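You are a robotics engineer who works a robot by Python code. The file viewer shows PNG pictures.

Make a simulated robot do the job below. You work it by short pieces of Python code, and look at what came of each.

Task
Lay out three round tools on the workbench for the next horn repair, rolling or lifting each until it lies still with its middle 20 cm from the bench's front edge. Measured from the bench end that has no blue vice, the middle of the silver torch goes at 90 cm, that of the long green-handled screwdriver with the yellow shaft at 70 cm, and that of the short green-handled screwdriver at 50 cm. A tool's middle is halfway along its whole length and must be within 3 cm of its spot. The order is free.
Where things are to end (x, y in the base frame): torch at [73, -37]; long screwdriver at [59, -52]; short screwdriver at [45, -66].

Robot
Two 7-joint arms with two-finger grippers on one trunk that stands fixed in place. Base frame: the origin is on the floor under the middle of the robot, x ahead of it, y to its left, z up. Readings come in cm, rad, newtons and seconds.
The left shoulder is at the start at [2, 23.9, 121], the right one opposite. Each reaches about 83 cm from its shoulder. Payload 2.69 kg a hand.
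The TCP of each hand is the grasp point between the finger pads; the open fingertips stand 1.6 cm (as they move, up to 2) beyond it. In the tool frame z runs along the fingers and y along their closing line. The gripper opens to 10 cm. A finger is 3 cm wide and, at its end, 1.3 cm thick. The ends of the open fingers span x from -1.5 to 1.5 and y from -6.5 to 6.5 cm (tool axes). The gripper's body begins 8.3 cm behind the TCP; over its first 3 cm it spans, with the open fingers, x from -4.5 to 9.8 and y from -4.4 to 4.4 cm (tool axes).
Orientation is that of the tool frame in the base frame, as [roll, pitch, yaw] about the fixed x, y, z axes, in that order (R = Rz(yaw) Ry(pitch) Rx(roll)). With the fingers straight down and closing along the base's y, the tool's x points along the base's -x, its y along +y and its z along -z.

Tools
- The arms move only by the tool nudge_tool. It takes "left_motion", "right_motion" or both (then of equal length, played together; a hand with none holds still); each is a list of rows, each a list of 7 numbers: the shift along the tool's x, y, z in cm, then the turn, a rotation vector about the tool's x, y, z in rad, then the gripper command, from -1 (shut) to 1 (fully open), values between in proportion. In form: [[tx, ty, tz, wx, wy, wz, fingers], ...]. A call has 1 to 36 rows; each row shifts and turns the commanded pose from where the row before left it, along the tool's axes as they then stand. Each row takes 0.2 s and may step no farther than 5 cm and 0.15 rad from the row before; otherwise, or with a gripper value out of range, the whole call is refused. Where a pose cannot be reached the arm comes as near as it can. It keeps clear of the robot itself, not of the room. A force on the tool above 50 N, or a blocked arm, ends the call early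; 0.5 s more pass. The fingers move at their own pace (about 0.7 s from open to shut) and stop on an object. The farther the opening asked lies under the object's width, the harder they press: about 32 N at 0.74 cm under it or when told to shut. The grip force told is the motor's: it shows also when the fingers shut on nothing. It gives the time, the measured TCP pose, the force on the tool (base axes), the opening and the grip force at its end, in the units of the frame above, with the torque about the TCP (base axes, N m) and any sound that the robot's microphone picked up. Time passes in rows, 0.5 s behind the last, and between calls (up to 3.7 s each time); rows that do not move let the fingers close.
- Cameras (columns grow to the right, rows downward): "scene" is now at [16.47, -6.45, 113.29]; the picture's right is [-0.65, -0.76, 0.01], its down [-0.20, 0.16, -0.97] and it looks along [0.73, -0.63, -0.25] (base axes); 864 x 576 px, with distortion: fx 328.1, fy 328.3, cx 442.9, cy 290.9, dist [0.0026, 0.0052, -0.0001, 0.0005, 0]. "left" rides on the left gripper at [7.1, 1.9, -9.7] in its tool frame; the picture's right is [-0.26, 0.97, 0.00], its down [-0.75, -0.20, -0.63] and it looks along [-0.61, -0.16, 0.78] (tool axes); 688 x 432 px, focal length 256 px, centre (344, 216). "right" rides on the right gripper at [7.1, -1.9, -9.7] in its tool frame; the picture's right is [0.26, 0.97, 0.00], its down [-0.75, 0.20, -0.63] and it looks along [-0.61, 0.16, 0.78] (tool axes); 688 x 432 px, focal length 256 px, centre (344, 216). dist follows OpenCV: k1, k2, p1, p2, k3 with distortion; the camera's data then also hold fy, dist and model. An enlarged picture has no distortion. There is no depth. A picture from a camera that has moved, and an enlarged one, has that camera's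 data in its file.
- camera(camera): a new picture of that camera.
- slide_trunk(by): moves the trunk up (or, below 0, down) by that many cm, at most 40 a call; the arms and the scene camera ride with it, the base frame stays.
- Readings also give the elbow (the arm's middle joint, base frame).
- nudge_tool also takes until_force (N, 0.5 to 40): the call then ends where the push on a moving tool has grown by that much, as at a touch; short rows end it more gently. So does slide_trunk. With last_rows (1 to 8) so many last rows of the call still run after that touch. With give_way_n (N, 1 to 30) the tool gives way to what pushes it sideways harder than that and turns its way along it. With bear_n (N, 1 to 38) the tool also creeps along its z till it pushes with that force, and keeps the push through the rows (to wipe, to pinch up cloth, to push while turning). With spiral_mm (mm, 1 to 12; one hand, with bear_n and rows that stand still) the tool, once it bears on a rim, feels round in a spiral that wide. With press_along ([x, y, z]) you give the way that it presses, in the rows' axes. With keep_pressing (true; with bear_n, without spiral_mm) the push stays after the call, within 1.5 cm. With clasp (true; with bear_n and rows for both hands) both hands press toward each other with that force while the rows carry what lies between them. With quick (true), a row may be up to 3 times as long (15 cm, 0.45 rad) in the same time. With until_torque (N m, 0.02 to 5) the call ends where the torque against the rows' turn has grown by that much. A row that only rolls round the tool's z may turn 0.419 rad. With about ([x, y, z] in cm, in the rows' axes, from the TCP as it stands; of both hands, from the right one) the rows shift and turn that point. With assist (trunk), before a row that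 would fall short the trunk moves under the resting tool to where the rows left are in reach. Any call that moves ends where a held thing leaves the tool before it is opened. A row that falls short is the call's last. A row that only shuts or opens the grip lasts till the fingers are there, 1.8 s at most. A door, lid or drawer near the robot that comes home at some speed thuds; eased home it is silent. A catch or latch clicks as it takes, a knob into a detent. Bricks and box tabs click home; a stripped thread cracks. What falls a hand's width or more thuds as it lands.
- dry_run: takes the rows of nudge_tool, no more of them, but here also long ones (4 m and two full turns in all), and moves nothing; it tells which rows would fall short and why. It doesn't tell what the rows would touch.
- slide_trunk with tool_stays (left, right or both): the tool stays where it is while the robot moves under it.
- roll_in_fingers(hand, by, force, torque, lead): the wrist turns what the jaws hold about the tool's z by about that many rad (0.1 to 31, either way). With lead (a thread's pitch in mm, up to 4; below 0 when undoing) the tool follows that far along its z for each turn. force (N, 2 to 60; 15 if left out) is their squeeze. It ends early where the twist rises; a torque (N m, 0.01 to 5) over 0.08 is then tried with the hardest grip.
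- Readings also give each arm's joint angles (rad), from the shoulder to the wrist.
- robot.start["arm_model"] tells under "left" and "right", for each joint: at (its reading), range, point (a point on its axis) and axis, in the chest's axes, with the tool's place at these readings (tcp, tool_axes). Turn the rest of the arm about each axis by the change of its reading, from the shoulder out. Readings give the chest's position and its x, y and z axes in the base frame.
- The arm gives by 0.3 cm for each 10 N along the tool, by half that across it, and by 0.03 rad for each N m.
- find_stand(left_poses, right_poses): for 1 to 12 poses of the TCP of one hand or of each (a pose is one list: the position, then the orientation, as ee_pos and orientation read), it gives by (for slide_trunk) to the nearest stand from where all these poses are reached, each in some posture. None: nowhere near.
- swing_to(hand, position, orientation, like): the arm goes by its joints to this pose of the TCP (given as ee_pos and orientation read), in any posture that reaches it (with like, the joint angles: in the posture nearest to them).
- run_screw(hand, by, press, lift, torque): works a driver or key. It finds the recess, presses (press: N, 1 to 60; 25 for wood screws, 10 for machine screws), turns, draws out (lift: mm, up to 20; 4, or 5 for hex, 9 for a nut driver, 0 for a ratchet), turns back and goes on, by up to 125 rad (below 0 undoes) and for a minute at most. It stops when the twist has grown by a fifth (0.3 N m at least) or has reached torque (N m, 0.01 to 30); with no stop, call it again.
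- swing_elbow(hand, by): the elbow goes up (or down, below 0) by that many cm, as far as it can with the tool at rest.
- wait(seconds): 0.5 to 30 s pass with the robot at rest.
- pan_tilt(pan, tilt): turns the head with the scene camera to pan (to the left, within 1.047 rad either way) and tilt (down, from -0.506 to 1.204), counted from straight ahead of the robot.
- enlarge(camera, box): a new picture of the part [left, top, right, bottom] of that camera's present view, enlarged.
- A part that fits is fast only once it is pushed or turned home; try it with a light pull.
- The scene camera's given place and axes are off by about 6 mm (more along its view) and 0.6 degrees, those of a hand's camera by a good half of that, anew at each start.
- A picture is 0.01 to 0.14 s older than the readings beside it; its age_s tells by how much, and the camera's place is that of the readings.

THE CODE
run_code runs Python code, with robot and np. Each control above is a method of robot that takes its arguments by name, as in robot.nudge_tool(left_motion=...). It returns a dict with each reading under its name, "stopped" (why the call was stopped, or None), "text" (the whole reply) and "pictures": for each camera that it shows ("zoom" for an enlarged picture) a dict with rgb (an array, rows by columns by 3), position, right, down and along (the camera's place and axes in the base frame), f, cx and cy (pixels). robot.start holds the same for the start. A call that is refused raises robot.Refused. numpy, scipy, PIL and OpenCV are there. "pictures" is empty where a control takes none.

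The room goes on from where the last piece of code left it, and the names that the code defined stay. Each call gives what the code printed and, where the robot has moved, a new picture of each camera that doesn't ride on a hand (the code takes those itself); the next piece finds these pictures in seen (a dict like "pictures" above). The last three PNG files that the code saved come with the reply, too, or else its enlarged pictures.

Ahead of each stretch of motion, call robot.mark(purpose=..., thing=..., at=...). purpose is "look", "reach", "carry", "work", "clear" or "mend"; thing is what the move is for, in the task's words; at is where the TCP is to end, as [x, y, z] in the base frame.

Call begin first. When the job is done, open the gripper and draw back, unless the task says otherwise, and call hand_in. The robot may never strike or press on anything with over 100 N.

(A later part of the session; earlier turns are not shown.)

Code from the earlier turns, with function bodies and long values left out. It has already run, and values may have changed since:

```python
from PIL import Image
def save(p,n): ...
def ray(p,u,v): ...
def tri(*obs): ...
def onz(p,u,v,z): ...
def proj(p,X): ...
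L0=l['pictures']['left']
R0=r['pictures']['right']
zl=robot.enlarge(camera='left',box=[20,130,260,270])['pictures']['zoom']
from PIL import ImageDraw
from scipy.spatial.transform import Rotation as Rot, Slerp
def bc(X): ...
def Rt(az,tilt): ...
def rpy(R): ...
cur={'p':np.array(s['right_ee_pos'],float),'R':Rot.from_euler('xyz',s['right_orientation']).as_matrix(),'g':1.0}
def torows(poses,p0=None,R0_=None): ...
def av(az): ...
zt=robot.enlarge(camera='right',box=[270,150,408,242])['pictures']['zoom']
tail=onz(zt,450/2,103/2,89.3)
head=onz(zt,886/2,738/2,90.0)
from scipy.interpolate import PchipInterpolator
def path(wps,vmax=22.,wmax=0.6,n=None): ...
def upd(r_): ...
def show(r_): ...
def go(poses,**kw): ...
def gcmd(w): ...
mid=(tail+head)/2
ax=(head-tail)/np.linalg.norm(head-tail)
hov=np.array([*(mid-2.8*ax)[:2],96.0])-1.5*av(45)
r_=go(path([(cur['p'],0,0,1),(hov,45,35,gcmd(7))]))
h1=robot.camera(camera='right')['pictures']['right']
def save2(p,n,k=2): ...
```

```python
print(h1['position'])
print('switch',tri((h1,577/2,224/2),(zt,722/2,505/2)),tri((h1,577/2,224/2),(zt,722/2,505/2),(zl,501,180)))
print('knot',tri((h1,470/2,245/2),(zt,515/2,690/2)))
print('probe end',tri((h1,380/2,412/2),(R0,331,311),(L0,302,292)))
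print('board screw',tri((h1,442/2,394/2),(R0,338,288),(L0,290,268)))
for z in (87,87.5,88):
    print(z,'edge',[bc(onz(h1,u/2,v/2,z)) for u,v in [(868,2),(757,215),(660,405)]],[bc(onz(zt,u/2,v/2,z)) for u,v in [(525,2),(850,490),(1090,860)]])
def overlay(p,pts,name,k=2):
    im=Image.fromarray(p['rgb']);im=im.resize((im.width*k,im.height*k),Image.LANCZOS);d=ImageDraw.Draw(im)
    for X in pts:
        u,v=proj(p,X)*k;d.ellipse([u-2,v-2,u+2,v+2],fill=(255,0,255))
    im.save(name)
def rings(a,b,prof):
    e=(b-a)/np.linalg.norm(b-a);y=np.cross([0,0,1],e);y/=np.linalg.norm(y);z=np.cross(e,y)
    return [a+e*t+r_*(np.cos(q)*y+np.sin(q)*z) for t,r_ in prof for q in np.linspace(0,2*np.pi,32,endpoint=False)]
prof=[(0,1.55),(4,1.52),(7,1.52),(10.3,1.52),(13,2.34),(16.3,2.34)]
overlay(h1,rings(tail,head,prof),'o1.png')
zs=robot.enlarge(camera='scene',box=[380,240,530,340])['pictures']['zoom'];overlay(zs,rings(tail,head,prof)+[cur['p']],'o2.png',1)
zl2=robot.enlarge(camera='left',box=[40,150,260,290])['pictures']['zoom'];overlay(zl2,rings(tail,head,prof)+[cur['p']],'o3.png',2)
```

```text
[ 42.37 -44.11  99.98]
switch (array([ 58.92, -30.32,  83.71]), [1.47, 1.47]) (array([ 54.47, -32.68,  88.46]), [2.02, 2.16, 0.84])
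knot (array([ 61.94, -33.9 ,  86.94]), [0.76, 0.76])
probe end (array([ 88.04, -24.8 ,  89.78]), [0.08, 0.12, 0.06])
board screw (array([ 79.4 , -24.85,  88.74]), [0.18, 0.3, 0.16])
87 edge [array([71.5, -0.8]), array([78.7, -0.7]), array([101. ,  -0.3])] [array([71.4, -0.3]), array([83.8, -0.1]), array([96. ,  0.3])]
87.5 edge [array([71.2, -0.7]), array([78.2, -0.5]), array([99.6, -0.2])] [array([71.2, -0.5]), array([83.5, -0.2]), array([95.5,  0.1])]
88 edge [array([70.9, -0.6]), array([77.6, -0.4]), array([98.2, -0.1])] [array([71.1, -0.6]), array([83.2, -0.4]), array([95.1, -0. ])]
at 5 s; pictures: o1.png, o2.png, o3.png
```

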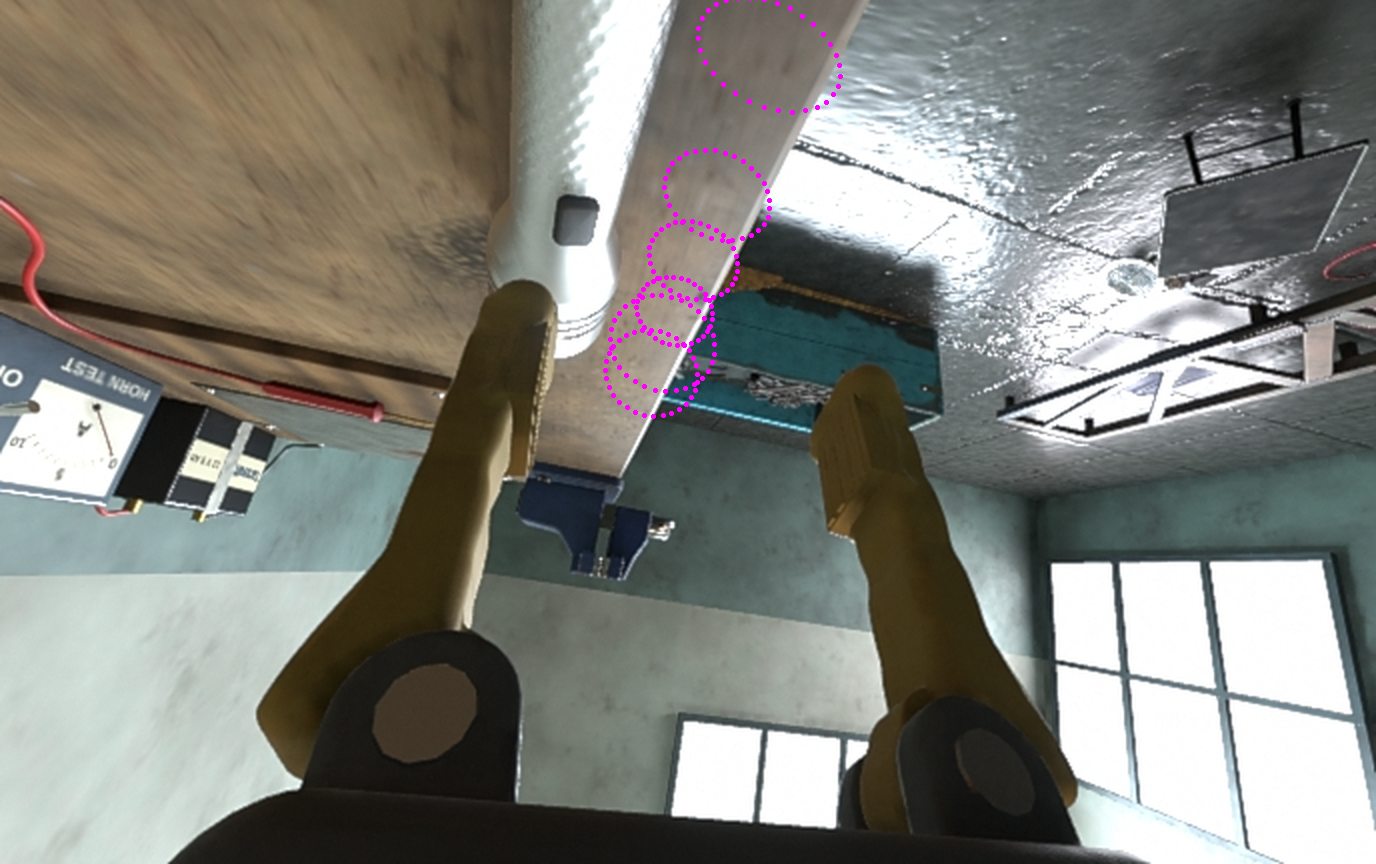

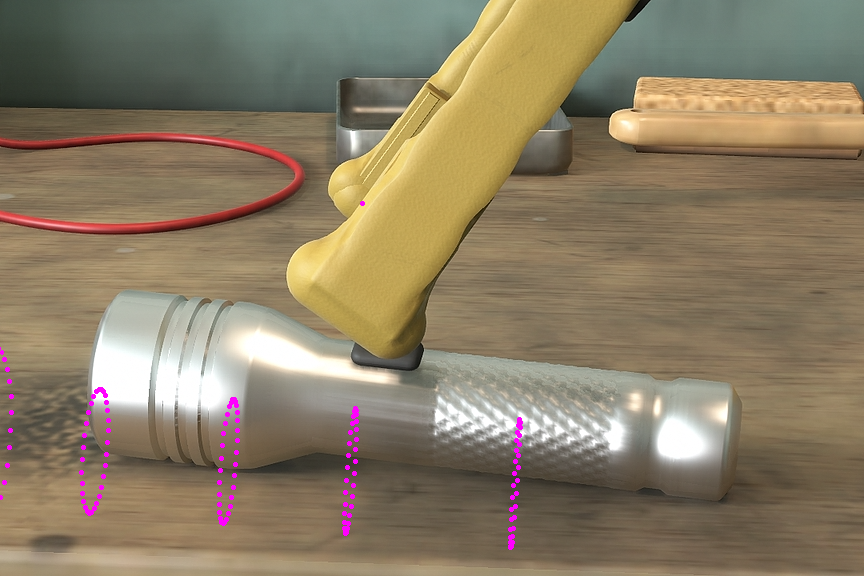

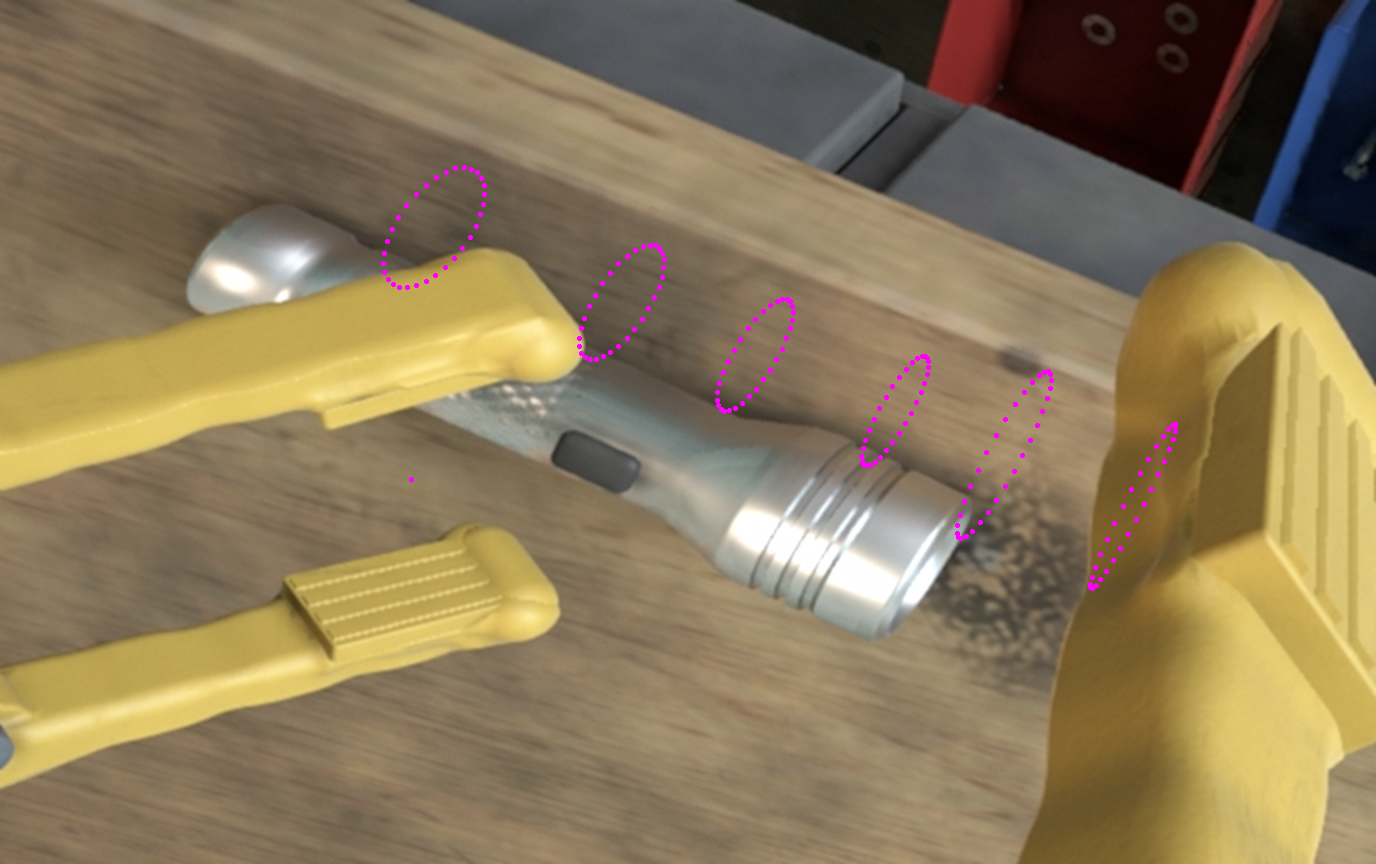

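```python
print('switch RL',tri((h1,577/2,224/2),(zl2,596/2,463/2)),'with scene',tri((h1,577/2,224/2),(zl2,596/2,463/2),(zs,387,350)))
for z in(87.5,):
    print('knot',bc(onz(zt,515/2,690/2,z)),bc(onz(zl2,1010/2,570/2,z)),bc(onz(zs,50,420,z)),bc(onz(h1,470/2,245/2,z)))
print('tail',onz(zl2,235/2,250/2,89.3),onz(zs,735,442,89.3),'head',onz(zl2,918/2,568/2,90),onz(zs,100,372,90))
for z in (89.3,89.6,90):
    print(z,[bc(onz(h1,u/2,v/2,z)) for u,v in [(513,20),(668,50),(511,150),(630,165)]])
a=robot.camera(camera='right');h1b=a['pictures']['right'];print(a['text'][:60]);print(np.abs(h1b['rgb'].astype(float)-h1['rgb']).mean())
zs_b=robot.enlarge(camera='scene',box=[380,240,530,340])['pictures']['zoom'];save(zs_b,'zsb.png')
zs_c=robot.enlarge(camera='scene',box=[515,240,695,360])['pictures']['zoom'];save(zs_c,'zsc.png')
```

```text
switch RL (array([ 52.35, -36.81,  91.25]), [0.09, 0.09]) with scene (array([ 51.97, -37.23,  91.4 ]), [0.21, 0.6, 0.67])
knot [84.3  8.6] [84.9  8.6] [85.  10.2] [84.4 10.3]
tail [ 45.79967177 -42.56245057  89.3       ] [ 45.09824628 -44.11105974  89.3       ] head [ 58.5453756 -32.8907698  90.       ] [ 58.56778735 -33.45867424  90.        ]
89.3 [array([72.5,  6.5]), array([72.1,  3.3]), array([76.2,  7.1]), array([75.5,  3.8])]
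89.6 [array([72.3,  6.4]), array([71.9,  3.2]), array([75.8,  6.9]), array([75.2,  3.8])]
90 [array([71.9,  6.3]), array([71.6,  3.2]), array([75.4,  6.8]), array([74.8,  3.7])]
taken
10.927647457292563
at 5 s; pictures: zsb.png, zsc.png
```

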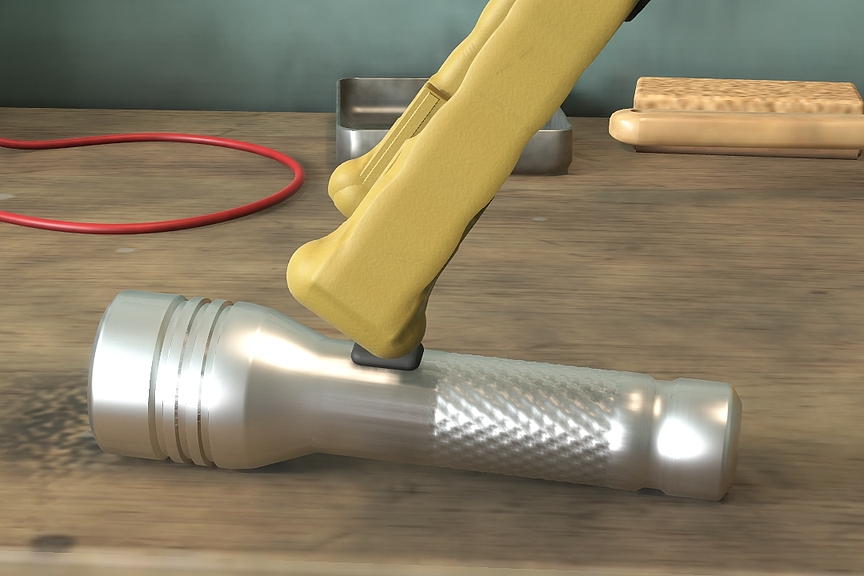

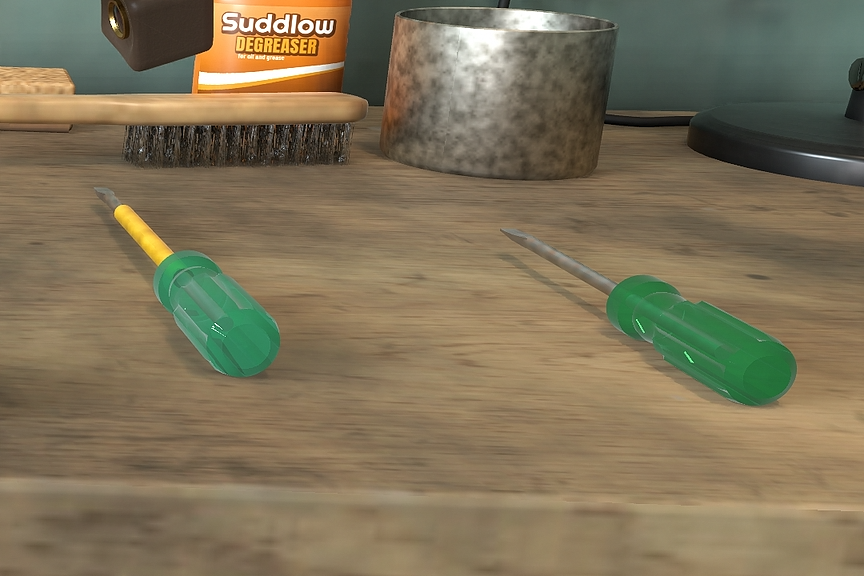

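```python
from scipy.optimize import least_squares
def linedist(o,d,a,e):
    n=np.cross(d,e);return abs((o-a)@n)/np.linalg.norm(n)
body=[(h1,513,20),(h1,511,100),(h1,510,180),(h1,672,25),(h1,650,100),(h1,626,180),(zl2,430,414),(zl2,530,460),(zl2,610,363),(zl2,690,400)]
headp=[(h1,487,250),(h1,620,268),(zl2,800,609),(zl2,900,463)]
def res(x):
    a=x[:3];b=x[3:6];e=(b-a)/np.linalg.norm(b-a);R_=[]
    for p,u,v in body: R_.append(linedist(*ray(p,u/2,v/2),a,e)-x[6])
    for p,u,v in headp: R_.append(linedist(*ray(p,u/2,v/2),a,e)-x[6]*2.34/1.525)
    for (p,u,v),X in (((zl2,235,250),a),((zl2,920,570),b)):
        o,d=ray(p,u/2,v/2);R_+=list(0.5*np.cross(X-o,d))
    R_.append(0.5*(np.linalg.norm(b-a)-16.3));R_.append(b[2]-a[2]-0.95)
    return R_
f=least_squares(res,[45.8,-42.6,89.3,58.5,-32.9,90,1.52]);print(f.x.round(2),np.round(f.fun,2))
tail=f.x[:3];head=f.x[3:6];mid=(tail+head)/2;ax=(head-tail)/np.linalg.norm(head-tail);azT=np.degrees(np.arctan2(ax[1],ax[0]));print(mid,azT)
overlay(h1b,rings(tail,head,prof),'o1.png');overlay(zl2,rings(tail,head,prof),'o3.png');overlay(zs_b,rings(tail,head,prof),'o2.png',1)
```

```text
[ 45.78 -42.66  89.36  58.47 -32.55  90.27   1.44] [ 0.03  0.05  0.05  0.06  0.06  0.06  0.01  0.04 -0.05 -0.03 -0.04 -0.09
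 -0.1   0.04  0.05 -0.    0.02 -0.01  0.01 -0.02 -0.02 -0.04]
[ 52.12241875 -37.60491934  89.81381709] 38.56044256694228
at 5 s; pictures: o1.png, o3.png, o2.png
```

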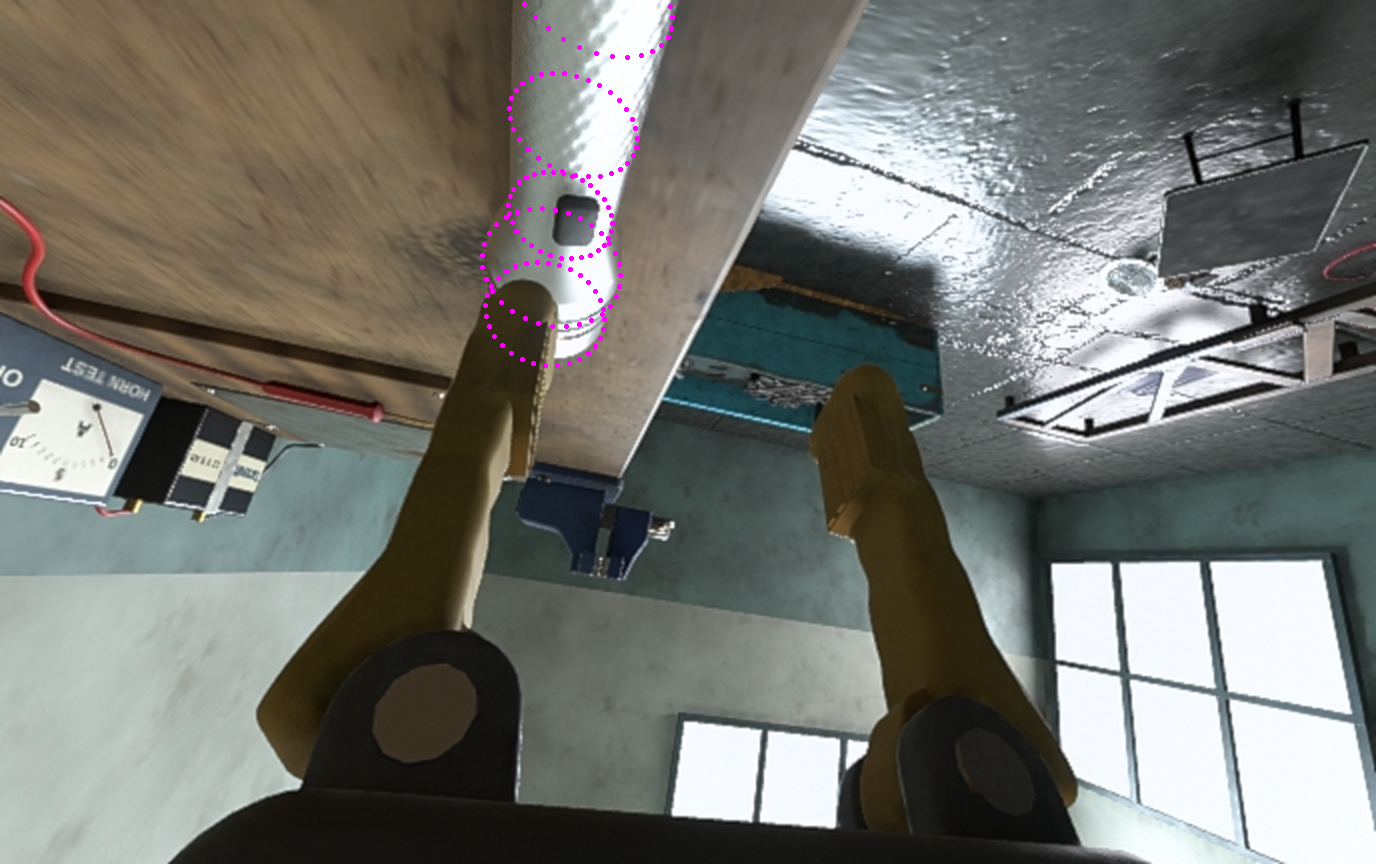

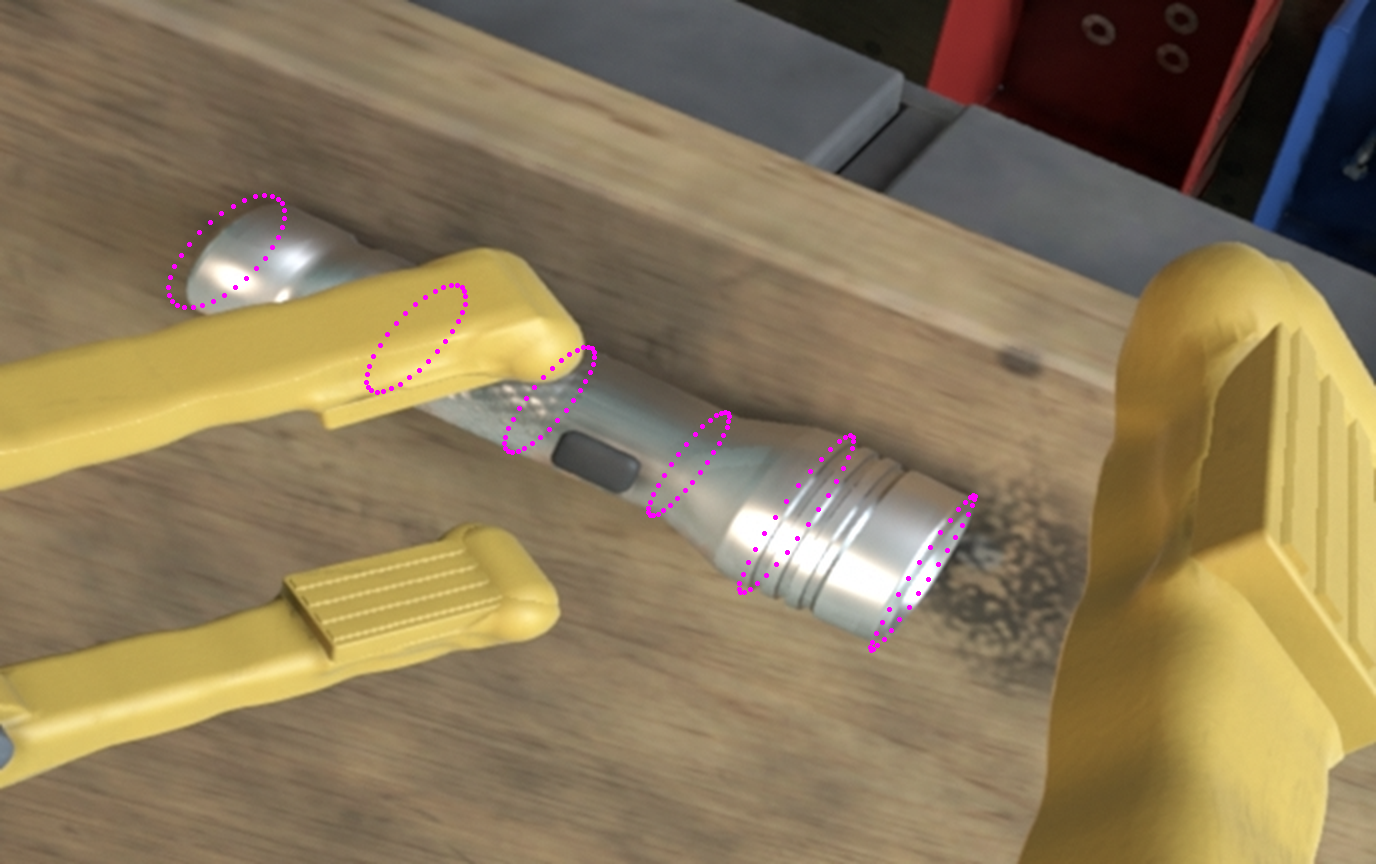

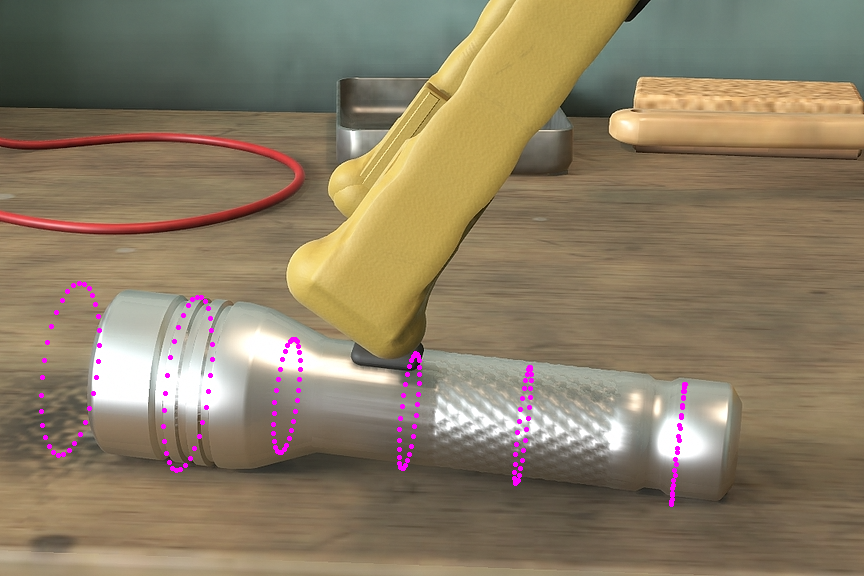

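```python
OFF=2.8
pg=np.array([*(mid-OFF*ax)[:2],90.55])
robot.mark(purpose='reach',thing='silver torch',at=[float(x) for x in pg.round(1)])
r_=go(path([(cur['p'],45,35,gcmd(7)),(pg+[0,0,4.0],azT,35,gcmd(7)),(pg,azT,35,gcmd(6))],vmax=9))
h2=robot.camera(camera='right')['pictures']['right'];overlay(h2,rings(tail,head,prof),'o1.png')
zl3=robot.enlarge(camera='left',box=[40,150,260,290])['pictures']['zoom'];overlay(zl3,rings(tail,head,prof),'o3.png')
zs=robot.enlarge(camera='scene',box=[380,240,580,360])['pictures']['zoom'];save(zs,'o2.png')
```

```text
t: 7.4
right_ee_pos: [49.91, -39.4, 90.46]
right_orientation: [-3.139, 0.608, -2.464]
right_ft_force: [-0.1, -0.6, 0.1]
right_wrist_torque: [0.02, -0.01, -0.01]
right_opening: 6.15
right_gripper_force: 0.1
right_joint angles: [2.506, 0.852, -0.047, 1.778, -0.037, -0.34, -1.332]
right_elbow: [16.63, -48.08, 128.35]
right joints allow a turn about the tool's z of: [5.236, -2.443]
trunk travel left (down, up): [-35.6, 33.4]
chest position: [1.97, -0.04, 112.99]
chest axes: [[0.9999, 0.0, -0.0172], [0.0, 1.0, 0.0001], [0.0172, -0.0001, 0.9999]]
head pan, tilt: [-0.709, 0.243] 
stopped: None
aim [ 49.94 -39.35  90.55] rot err [ 0.003 -0.001 -0.003]
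at 7 s; pictures: scene, o1.png, o3.png, o2.png
```

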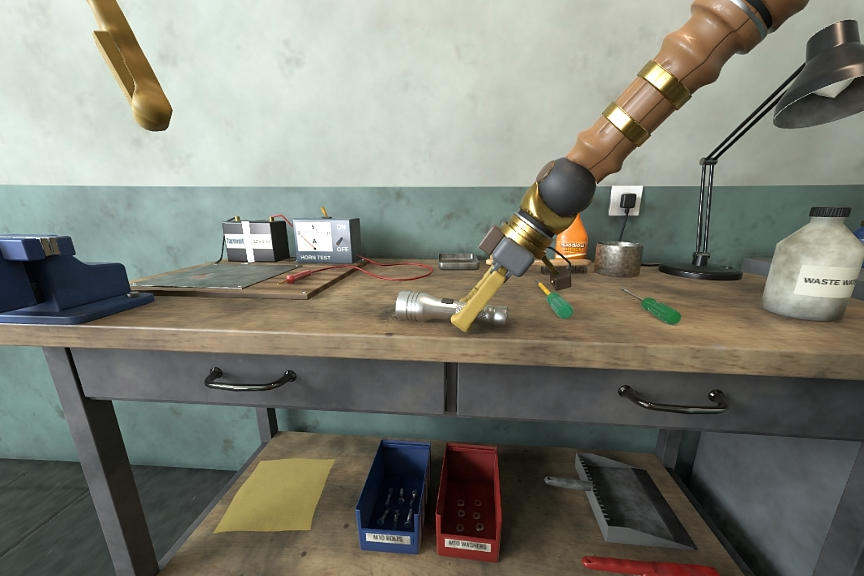

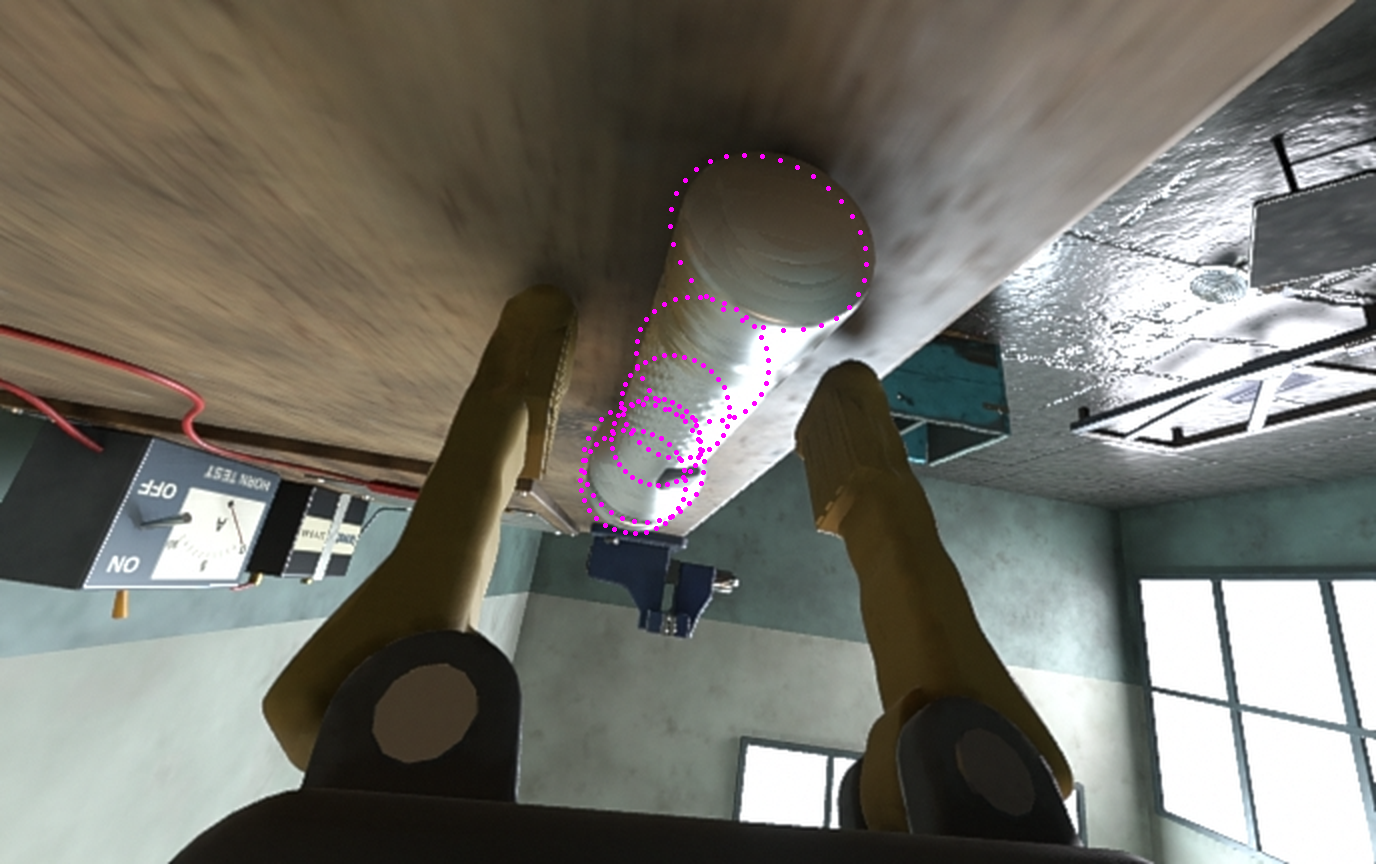

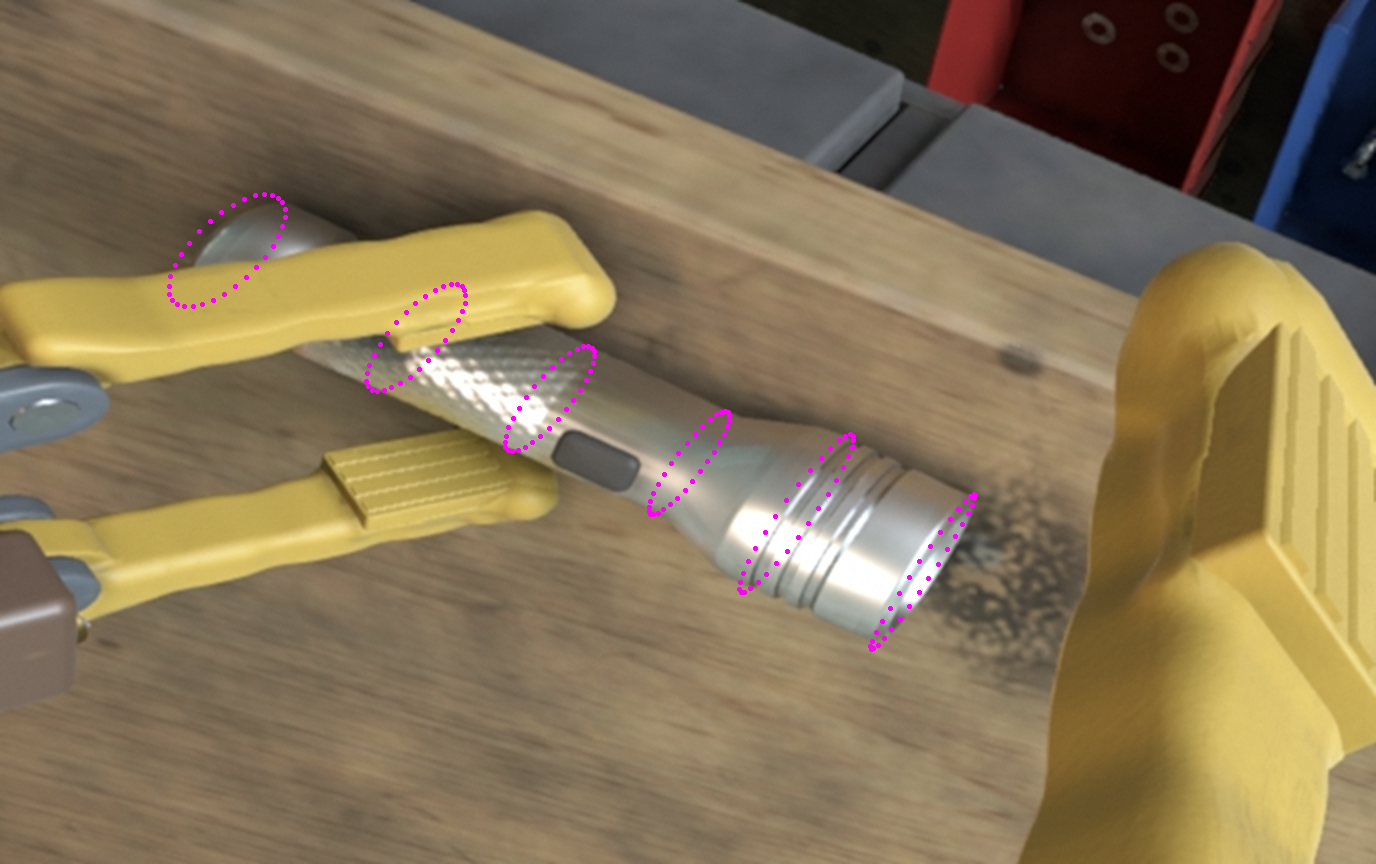

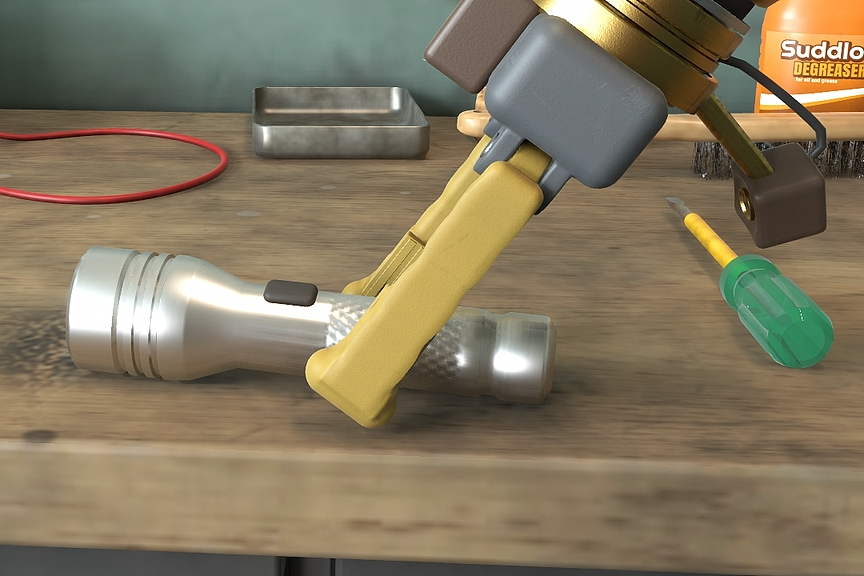

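```python
def grip(gs):
    r_=robot.nudge_tool(right_motion=[[0,0,0,0,0,0,float(g)] for g in gs]);upd(r_);cur['g']=gs[-1];show(r_);return r_
r_=grip([gcmd(1.8)])
h3=robot.camera(camera='right')['pictures']['right'];overlay(h3,rings(tail,head,prof),'o1.png')
zl3=robot.enlarge(camera='left',box=[40,150,260,290])['pictures']['zoom'];overlay(zl3,rings(tail,head,prof),'o3.png')
```

```text
t: 8.2
right_ee_pos: [49.89, -39.4, 90.49]
right_orientation: [3.139, 0.608, -2.47]
right_ft_force: [-0.2, 0.9, -0.6]
right_mean force: [-0.35, 0.13, -0.04]
right_wrist_torque: [0.03, 0.05, 0.03]
right_opening: 3.01
right_gripper_force: 31.0
right_joint angles: [2.508, 0.852, -0.049, 1.778, -0.035, -0.34, -1.328]
right_elbow: [16.63, -48.08, 128.35]
right joints allow a turn about the tool's z of: [5.236, -2.443]
trunk travel left (down, up): [-35.6, 33.4]
chest position: [1.97, -0.04, 112.99]
chest axes: [[0.9999, 0.0, -0.0173], [0.0, 1.0, 0.0001], [0.0173, -0.0001, 0.9999]]
head pan, tilt: [-0.709, 0.243] 
stopped: None
at 8 s; pictures: scene, o1.png, o3.png
```

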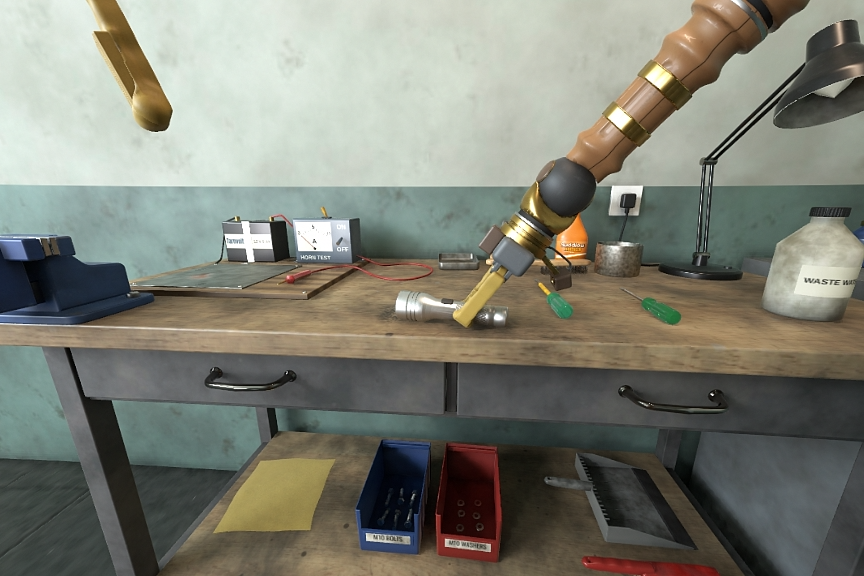

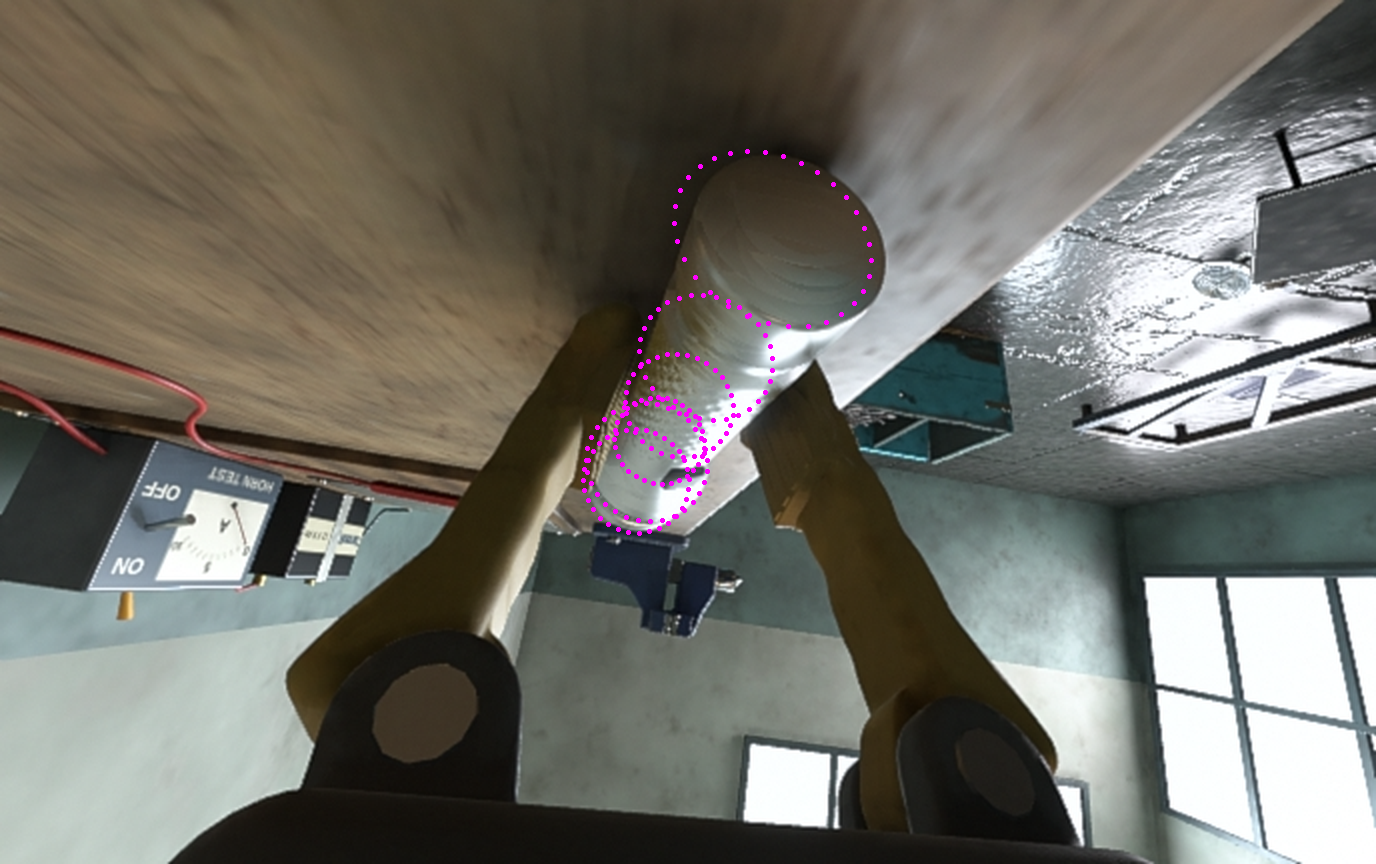

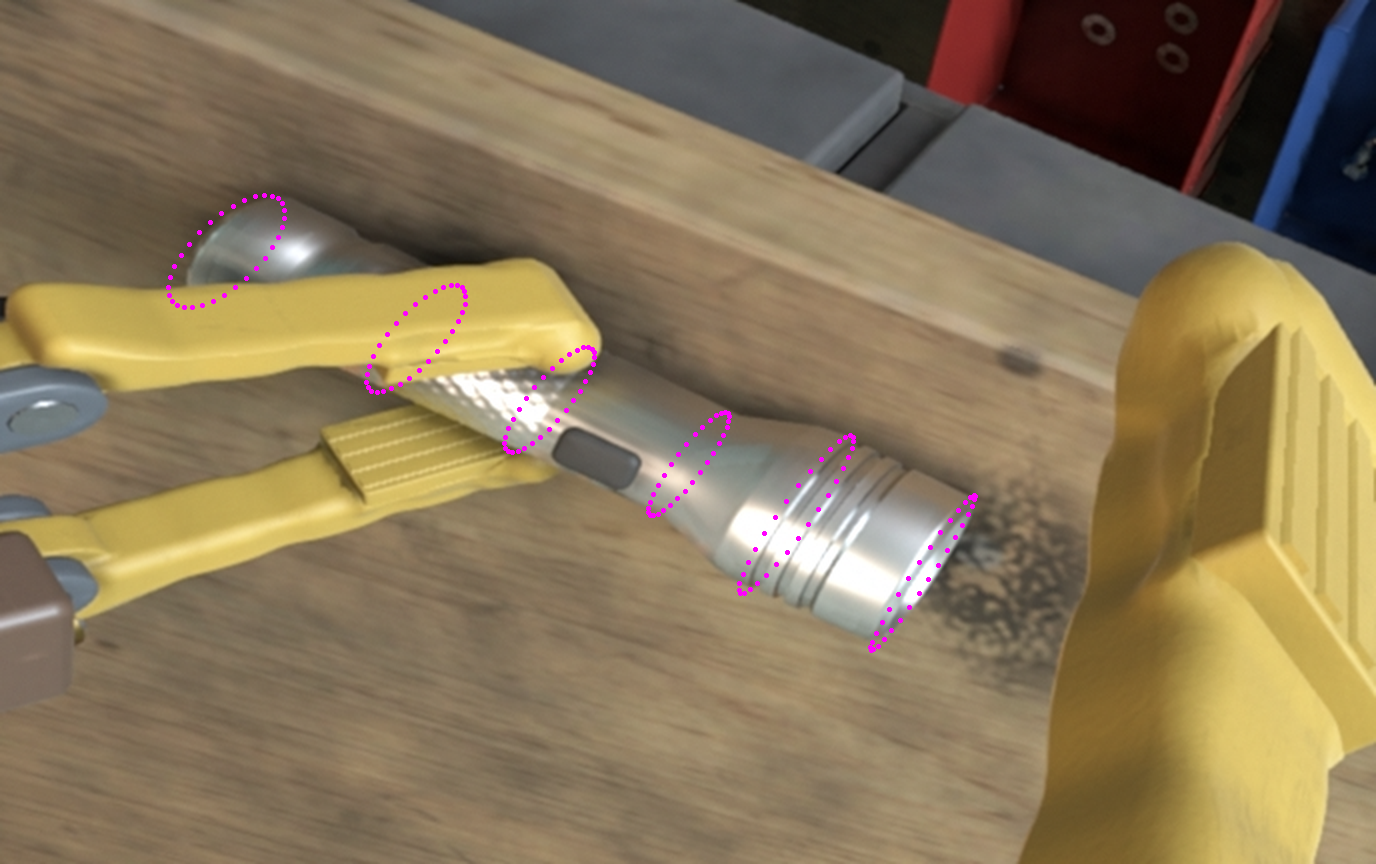

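```python
Rg=cur['R'].copy();Pg=cur['p'].copy()
tl_t=Rg.T@(tail-Pg);hd_t=Rg.T@(head-Pg)
azP=-10
pp=np.array([72.9,-37.2,90.5])-OFF*av(azP);g=gcmd(1.8)
poses=path([(cur['p'],azT,35,g),(cur['p']+[1,0.1,3.8],azT-2,35,g),(pp+[-1.5,-0.1,3.8],azP+2,35,g),(pp+[0,0,0.8],azP,35,g)],vmax=15,wmax=0.55)
d=robot.dry_run(right_motion=torows(poses+[(pp-[0,0,0.5],Rt(azP,35),g)]));print(d['text'],len(poses))
if 'every row' in d['text']:
    robot.mark(purpose='carry',thing='silver torch',at=[float(x) for x in pp.round(1)])
    r_=go(poses)
    t2=cur['p']+cur['R']@tl_t;hd2=cur['p']+cur['R']@hd_t
    h4=robot.camera(camera='right')['pictures']['right'];overlay(h4,rings(t2,hd2,prof),'o1.png')
    zs=robot.enlarge(camera='scene',box=[300,230,450,330])['pictures']['zoom'];overlay(zs,rings(t2,hd2,prof),'o2.png',1)
```

```text
every row is in reach 14
t: 11.6
right_ee_pos: [70.17, -36.8, 91.27]
right_orientation: [3.134, 0.606, 2.962]
right_ft_force: [-0.9, -0.3, -2.2]
right_wrist_torque: [0.03, 0.05, -0.01]
right_opening: 3.01
right_gripper_force: 32.1
right_joint angles: [2.03, 0.098, -0.223, 1.108, 0.454, -0.325, -0.344]
right_elbow: [31.9, -27.78, 124.58]
right joints allow a turn about the tool's z of: [3.665, -3.491]
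trunk travel left (down, up): [-35.6, 33.4]
chest position: [2.0, -0.05, 112.99]
chest axes: [[0.9998, 0.0, -0.0175], [0.0, 1.0, 0.0002], [0.0175, -0.0002, 0.9998]]
head pan, tilt: [-0.709, 0.243] 
stopped: None
aim [ 70.14 -36.71  91.3 ] rot err [-0.007 -0.004  0.001]
at 12 s; pictures: scene, o1.png, o2.png
```

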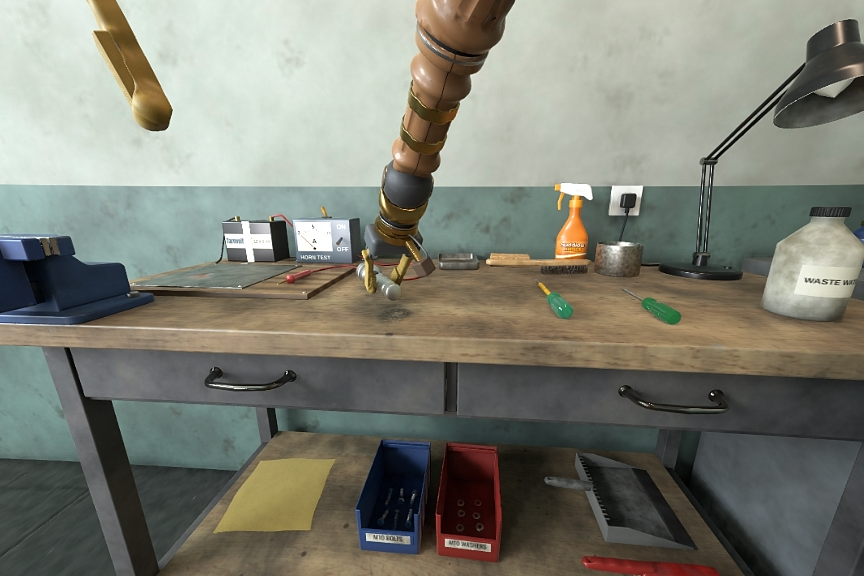

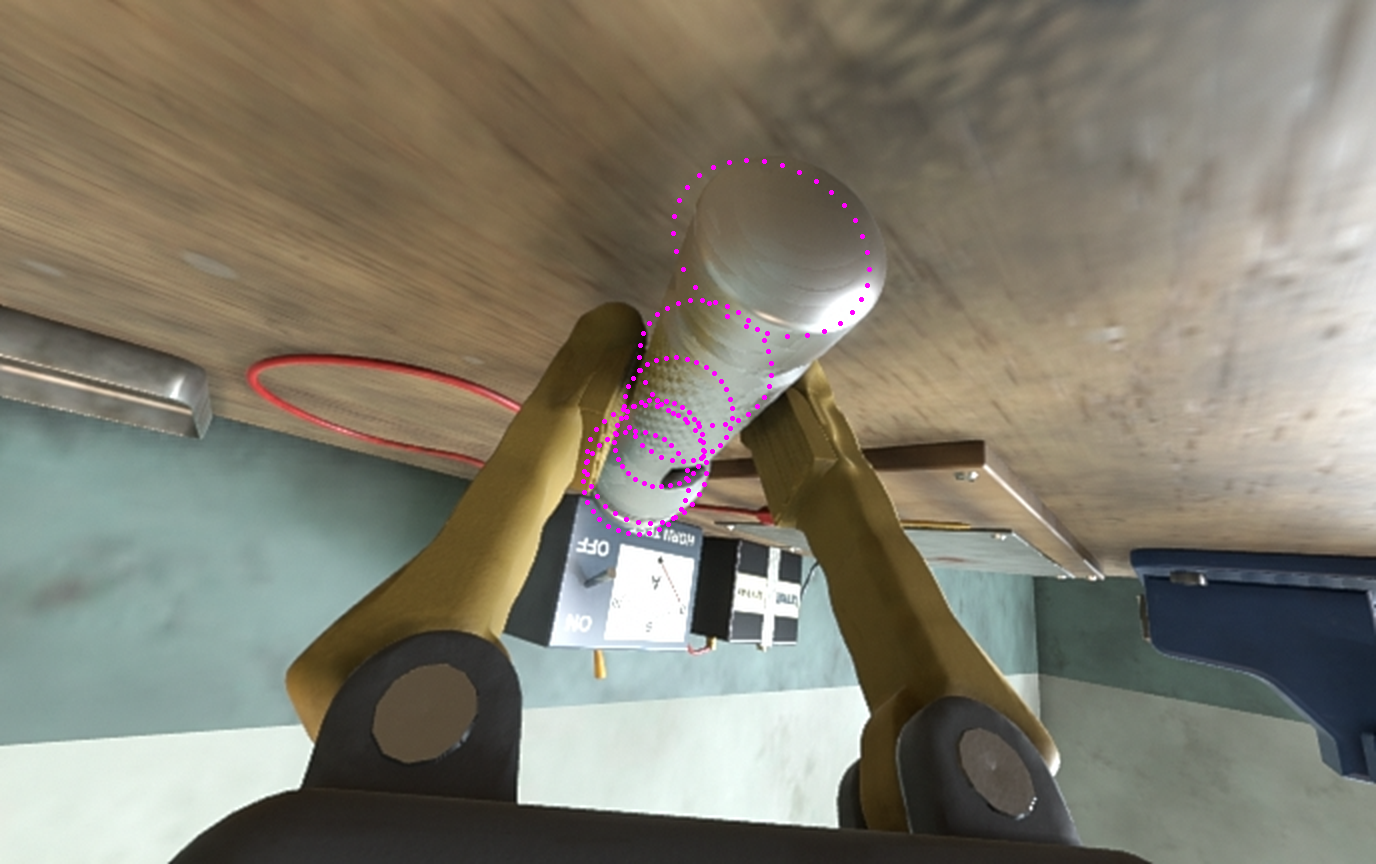

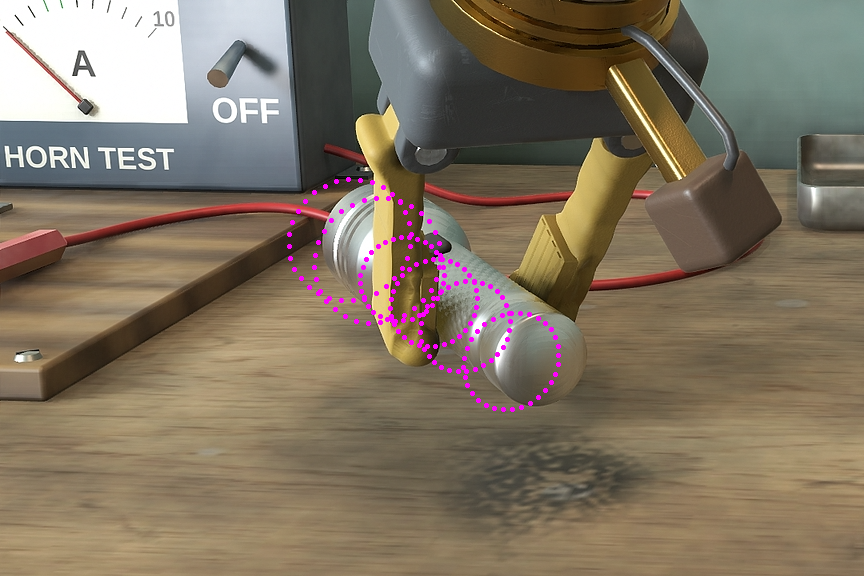

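```python
def lower(dist,step,F):
    v=cur['R'].T@np.array([0,0,-step]);n=int(round(dist/step))
    r_=robot.nudge_tool(right_motion=[[*map(float,v),0,0,0,float(cur['g'])]]*n,until_force=F);upd(r_);show(r_);return r_
r_=lower(1.35,0.15,2.5)
```

```text
t: 13.9
right_ee_pos: [70.03, -36.66, 90.49]
right_orientation: [3.141, 0.613, 2.967]
right_ft_force: [0.1, -0.3, -0.9]
right_wrist_torque: [0.02, 0.01, -0.02]
right_opening: 3.01
right_gripper_force: 31.2
right_joint angles: [2.014, 0.099, -0.216, 1.108, 0.45, -0.304, -0.347]
right_elbow: [32.26, -27.71, 124.34]
right joints allow a turn about the tool's z of: [3.665, -3.491]
trunk travel left (down, up): [-35.6, 33.4]
chest position: [1.99, -0.04, 112.99]
chest axes: [[0.9998, 0.0, -0.0174], [0.0, 1.0, 0.0001], [0.0174, -0.0001, 0.9998]]
head pan, tilt: [-0.709, 0.243]
stopped in row 9 (right hand): the force on the tool changed by as much as was asked; the commanded pose now lies on the row's line, as far along as the tool got 
stopped: stopped in row 9 (right hand): the force on the tool changed by as much as was asked; the commanded pose now lies on the row's line, as far along as the tool got
at 14 s; pictures: scene
```

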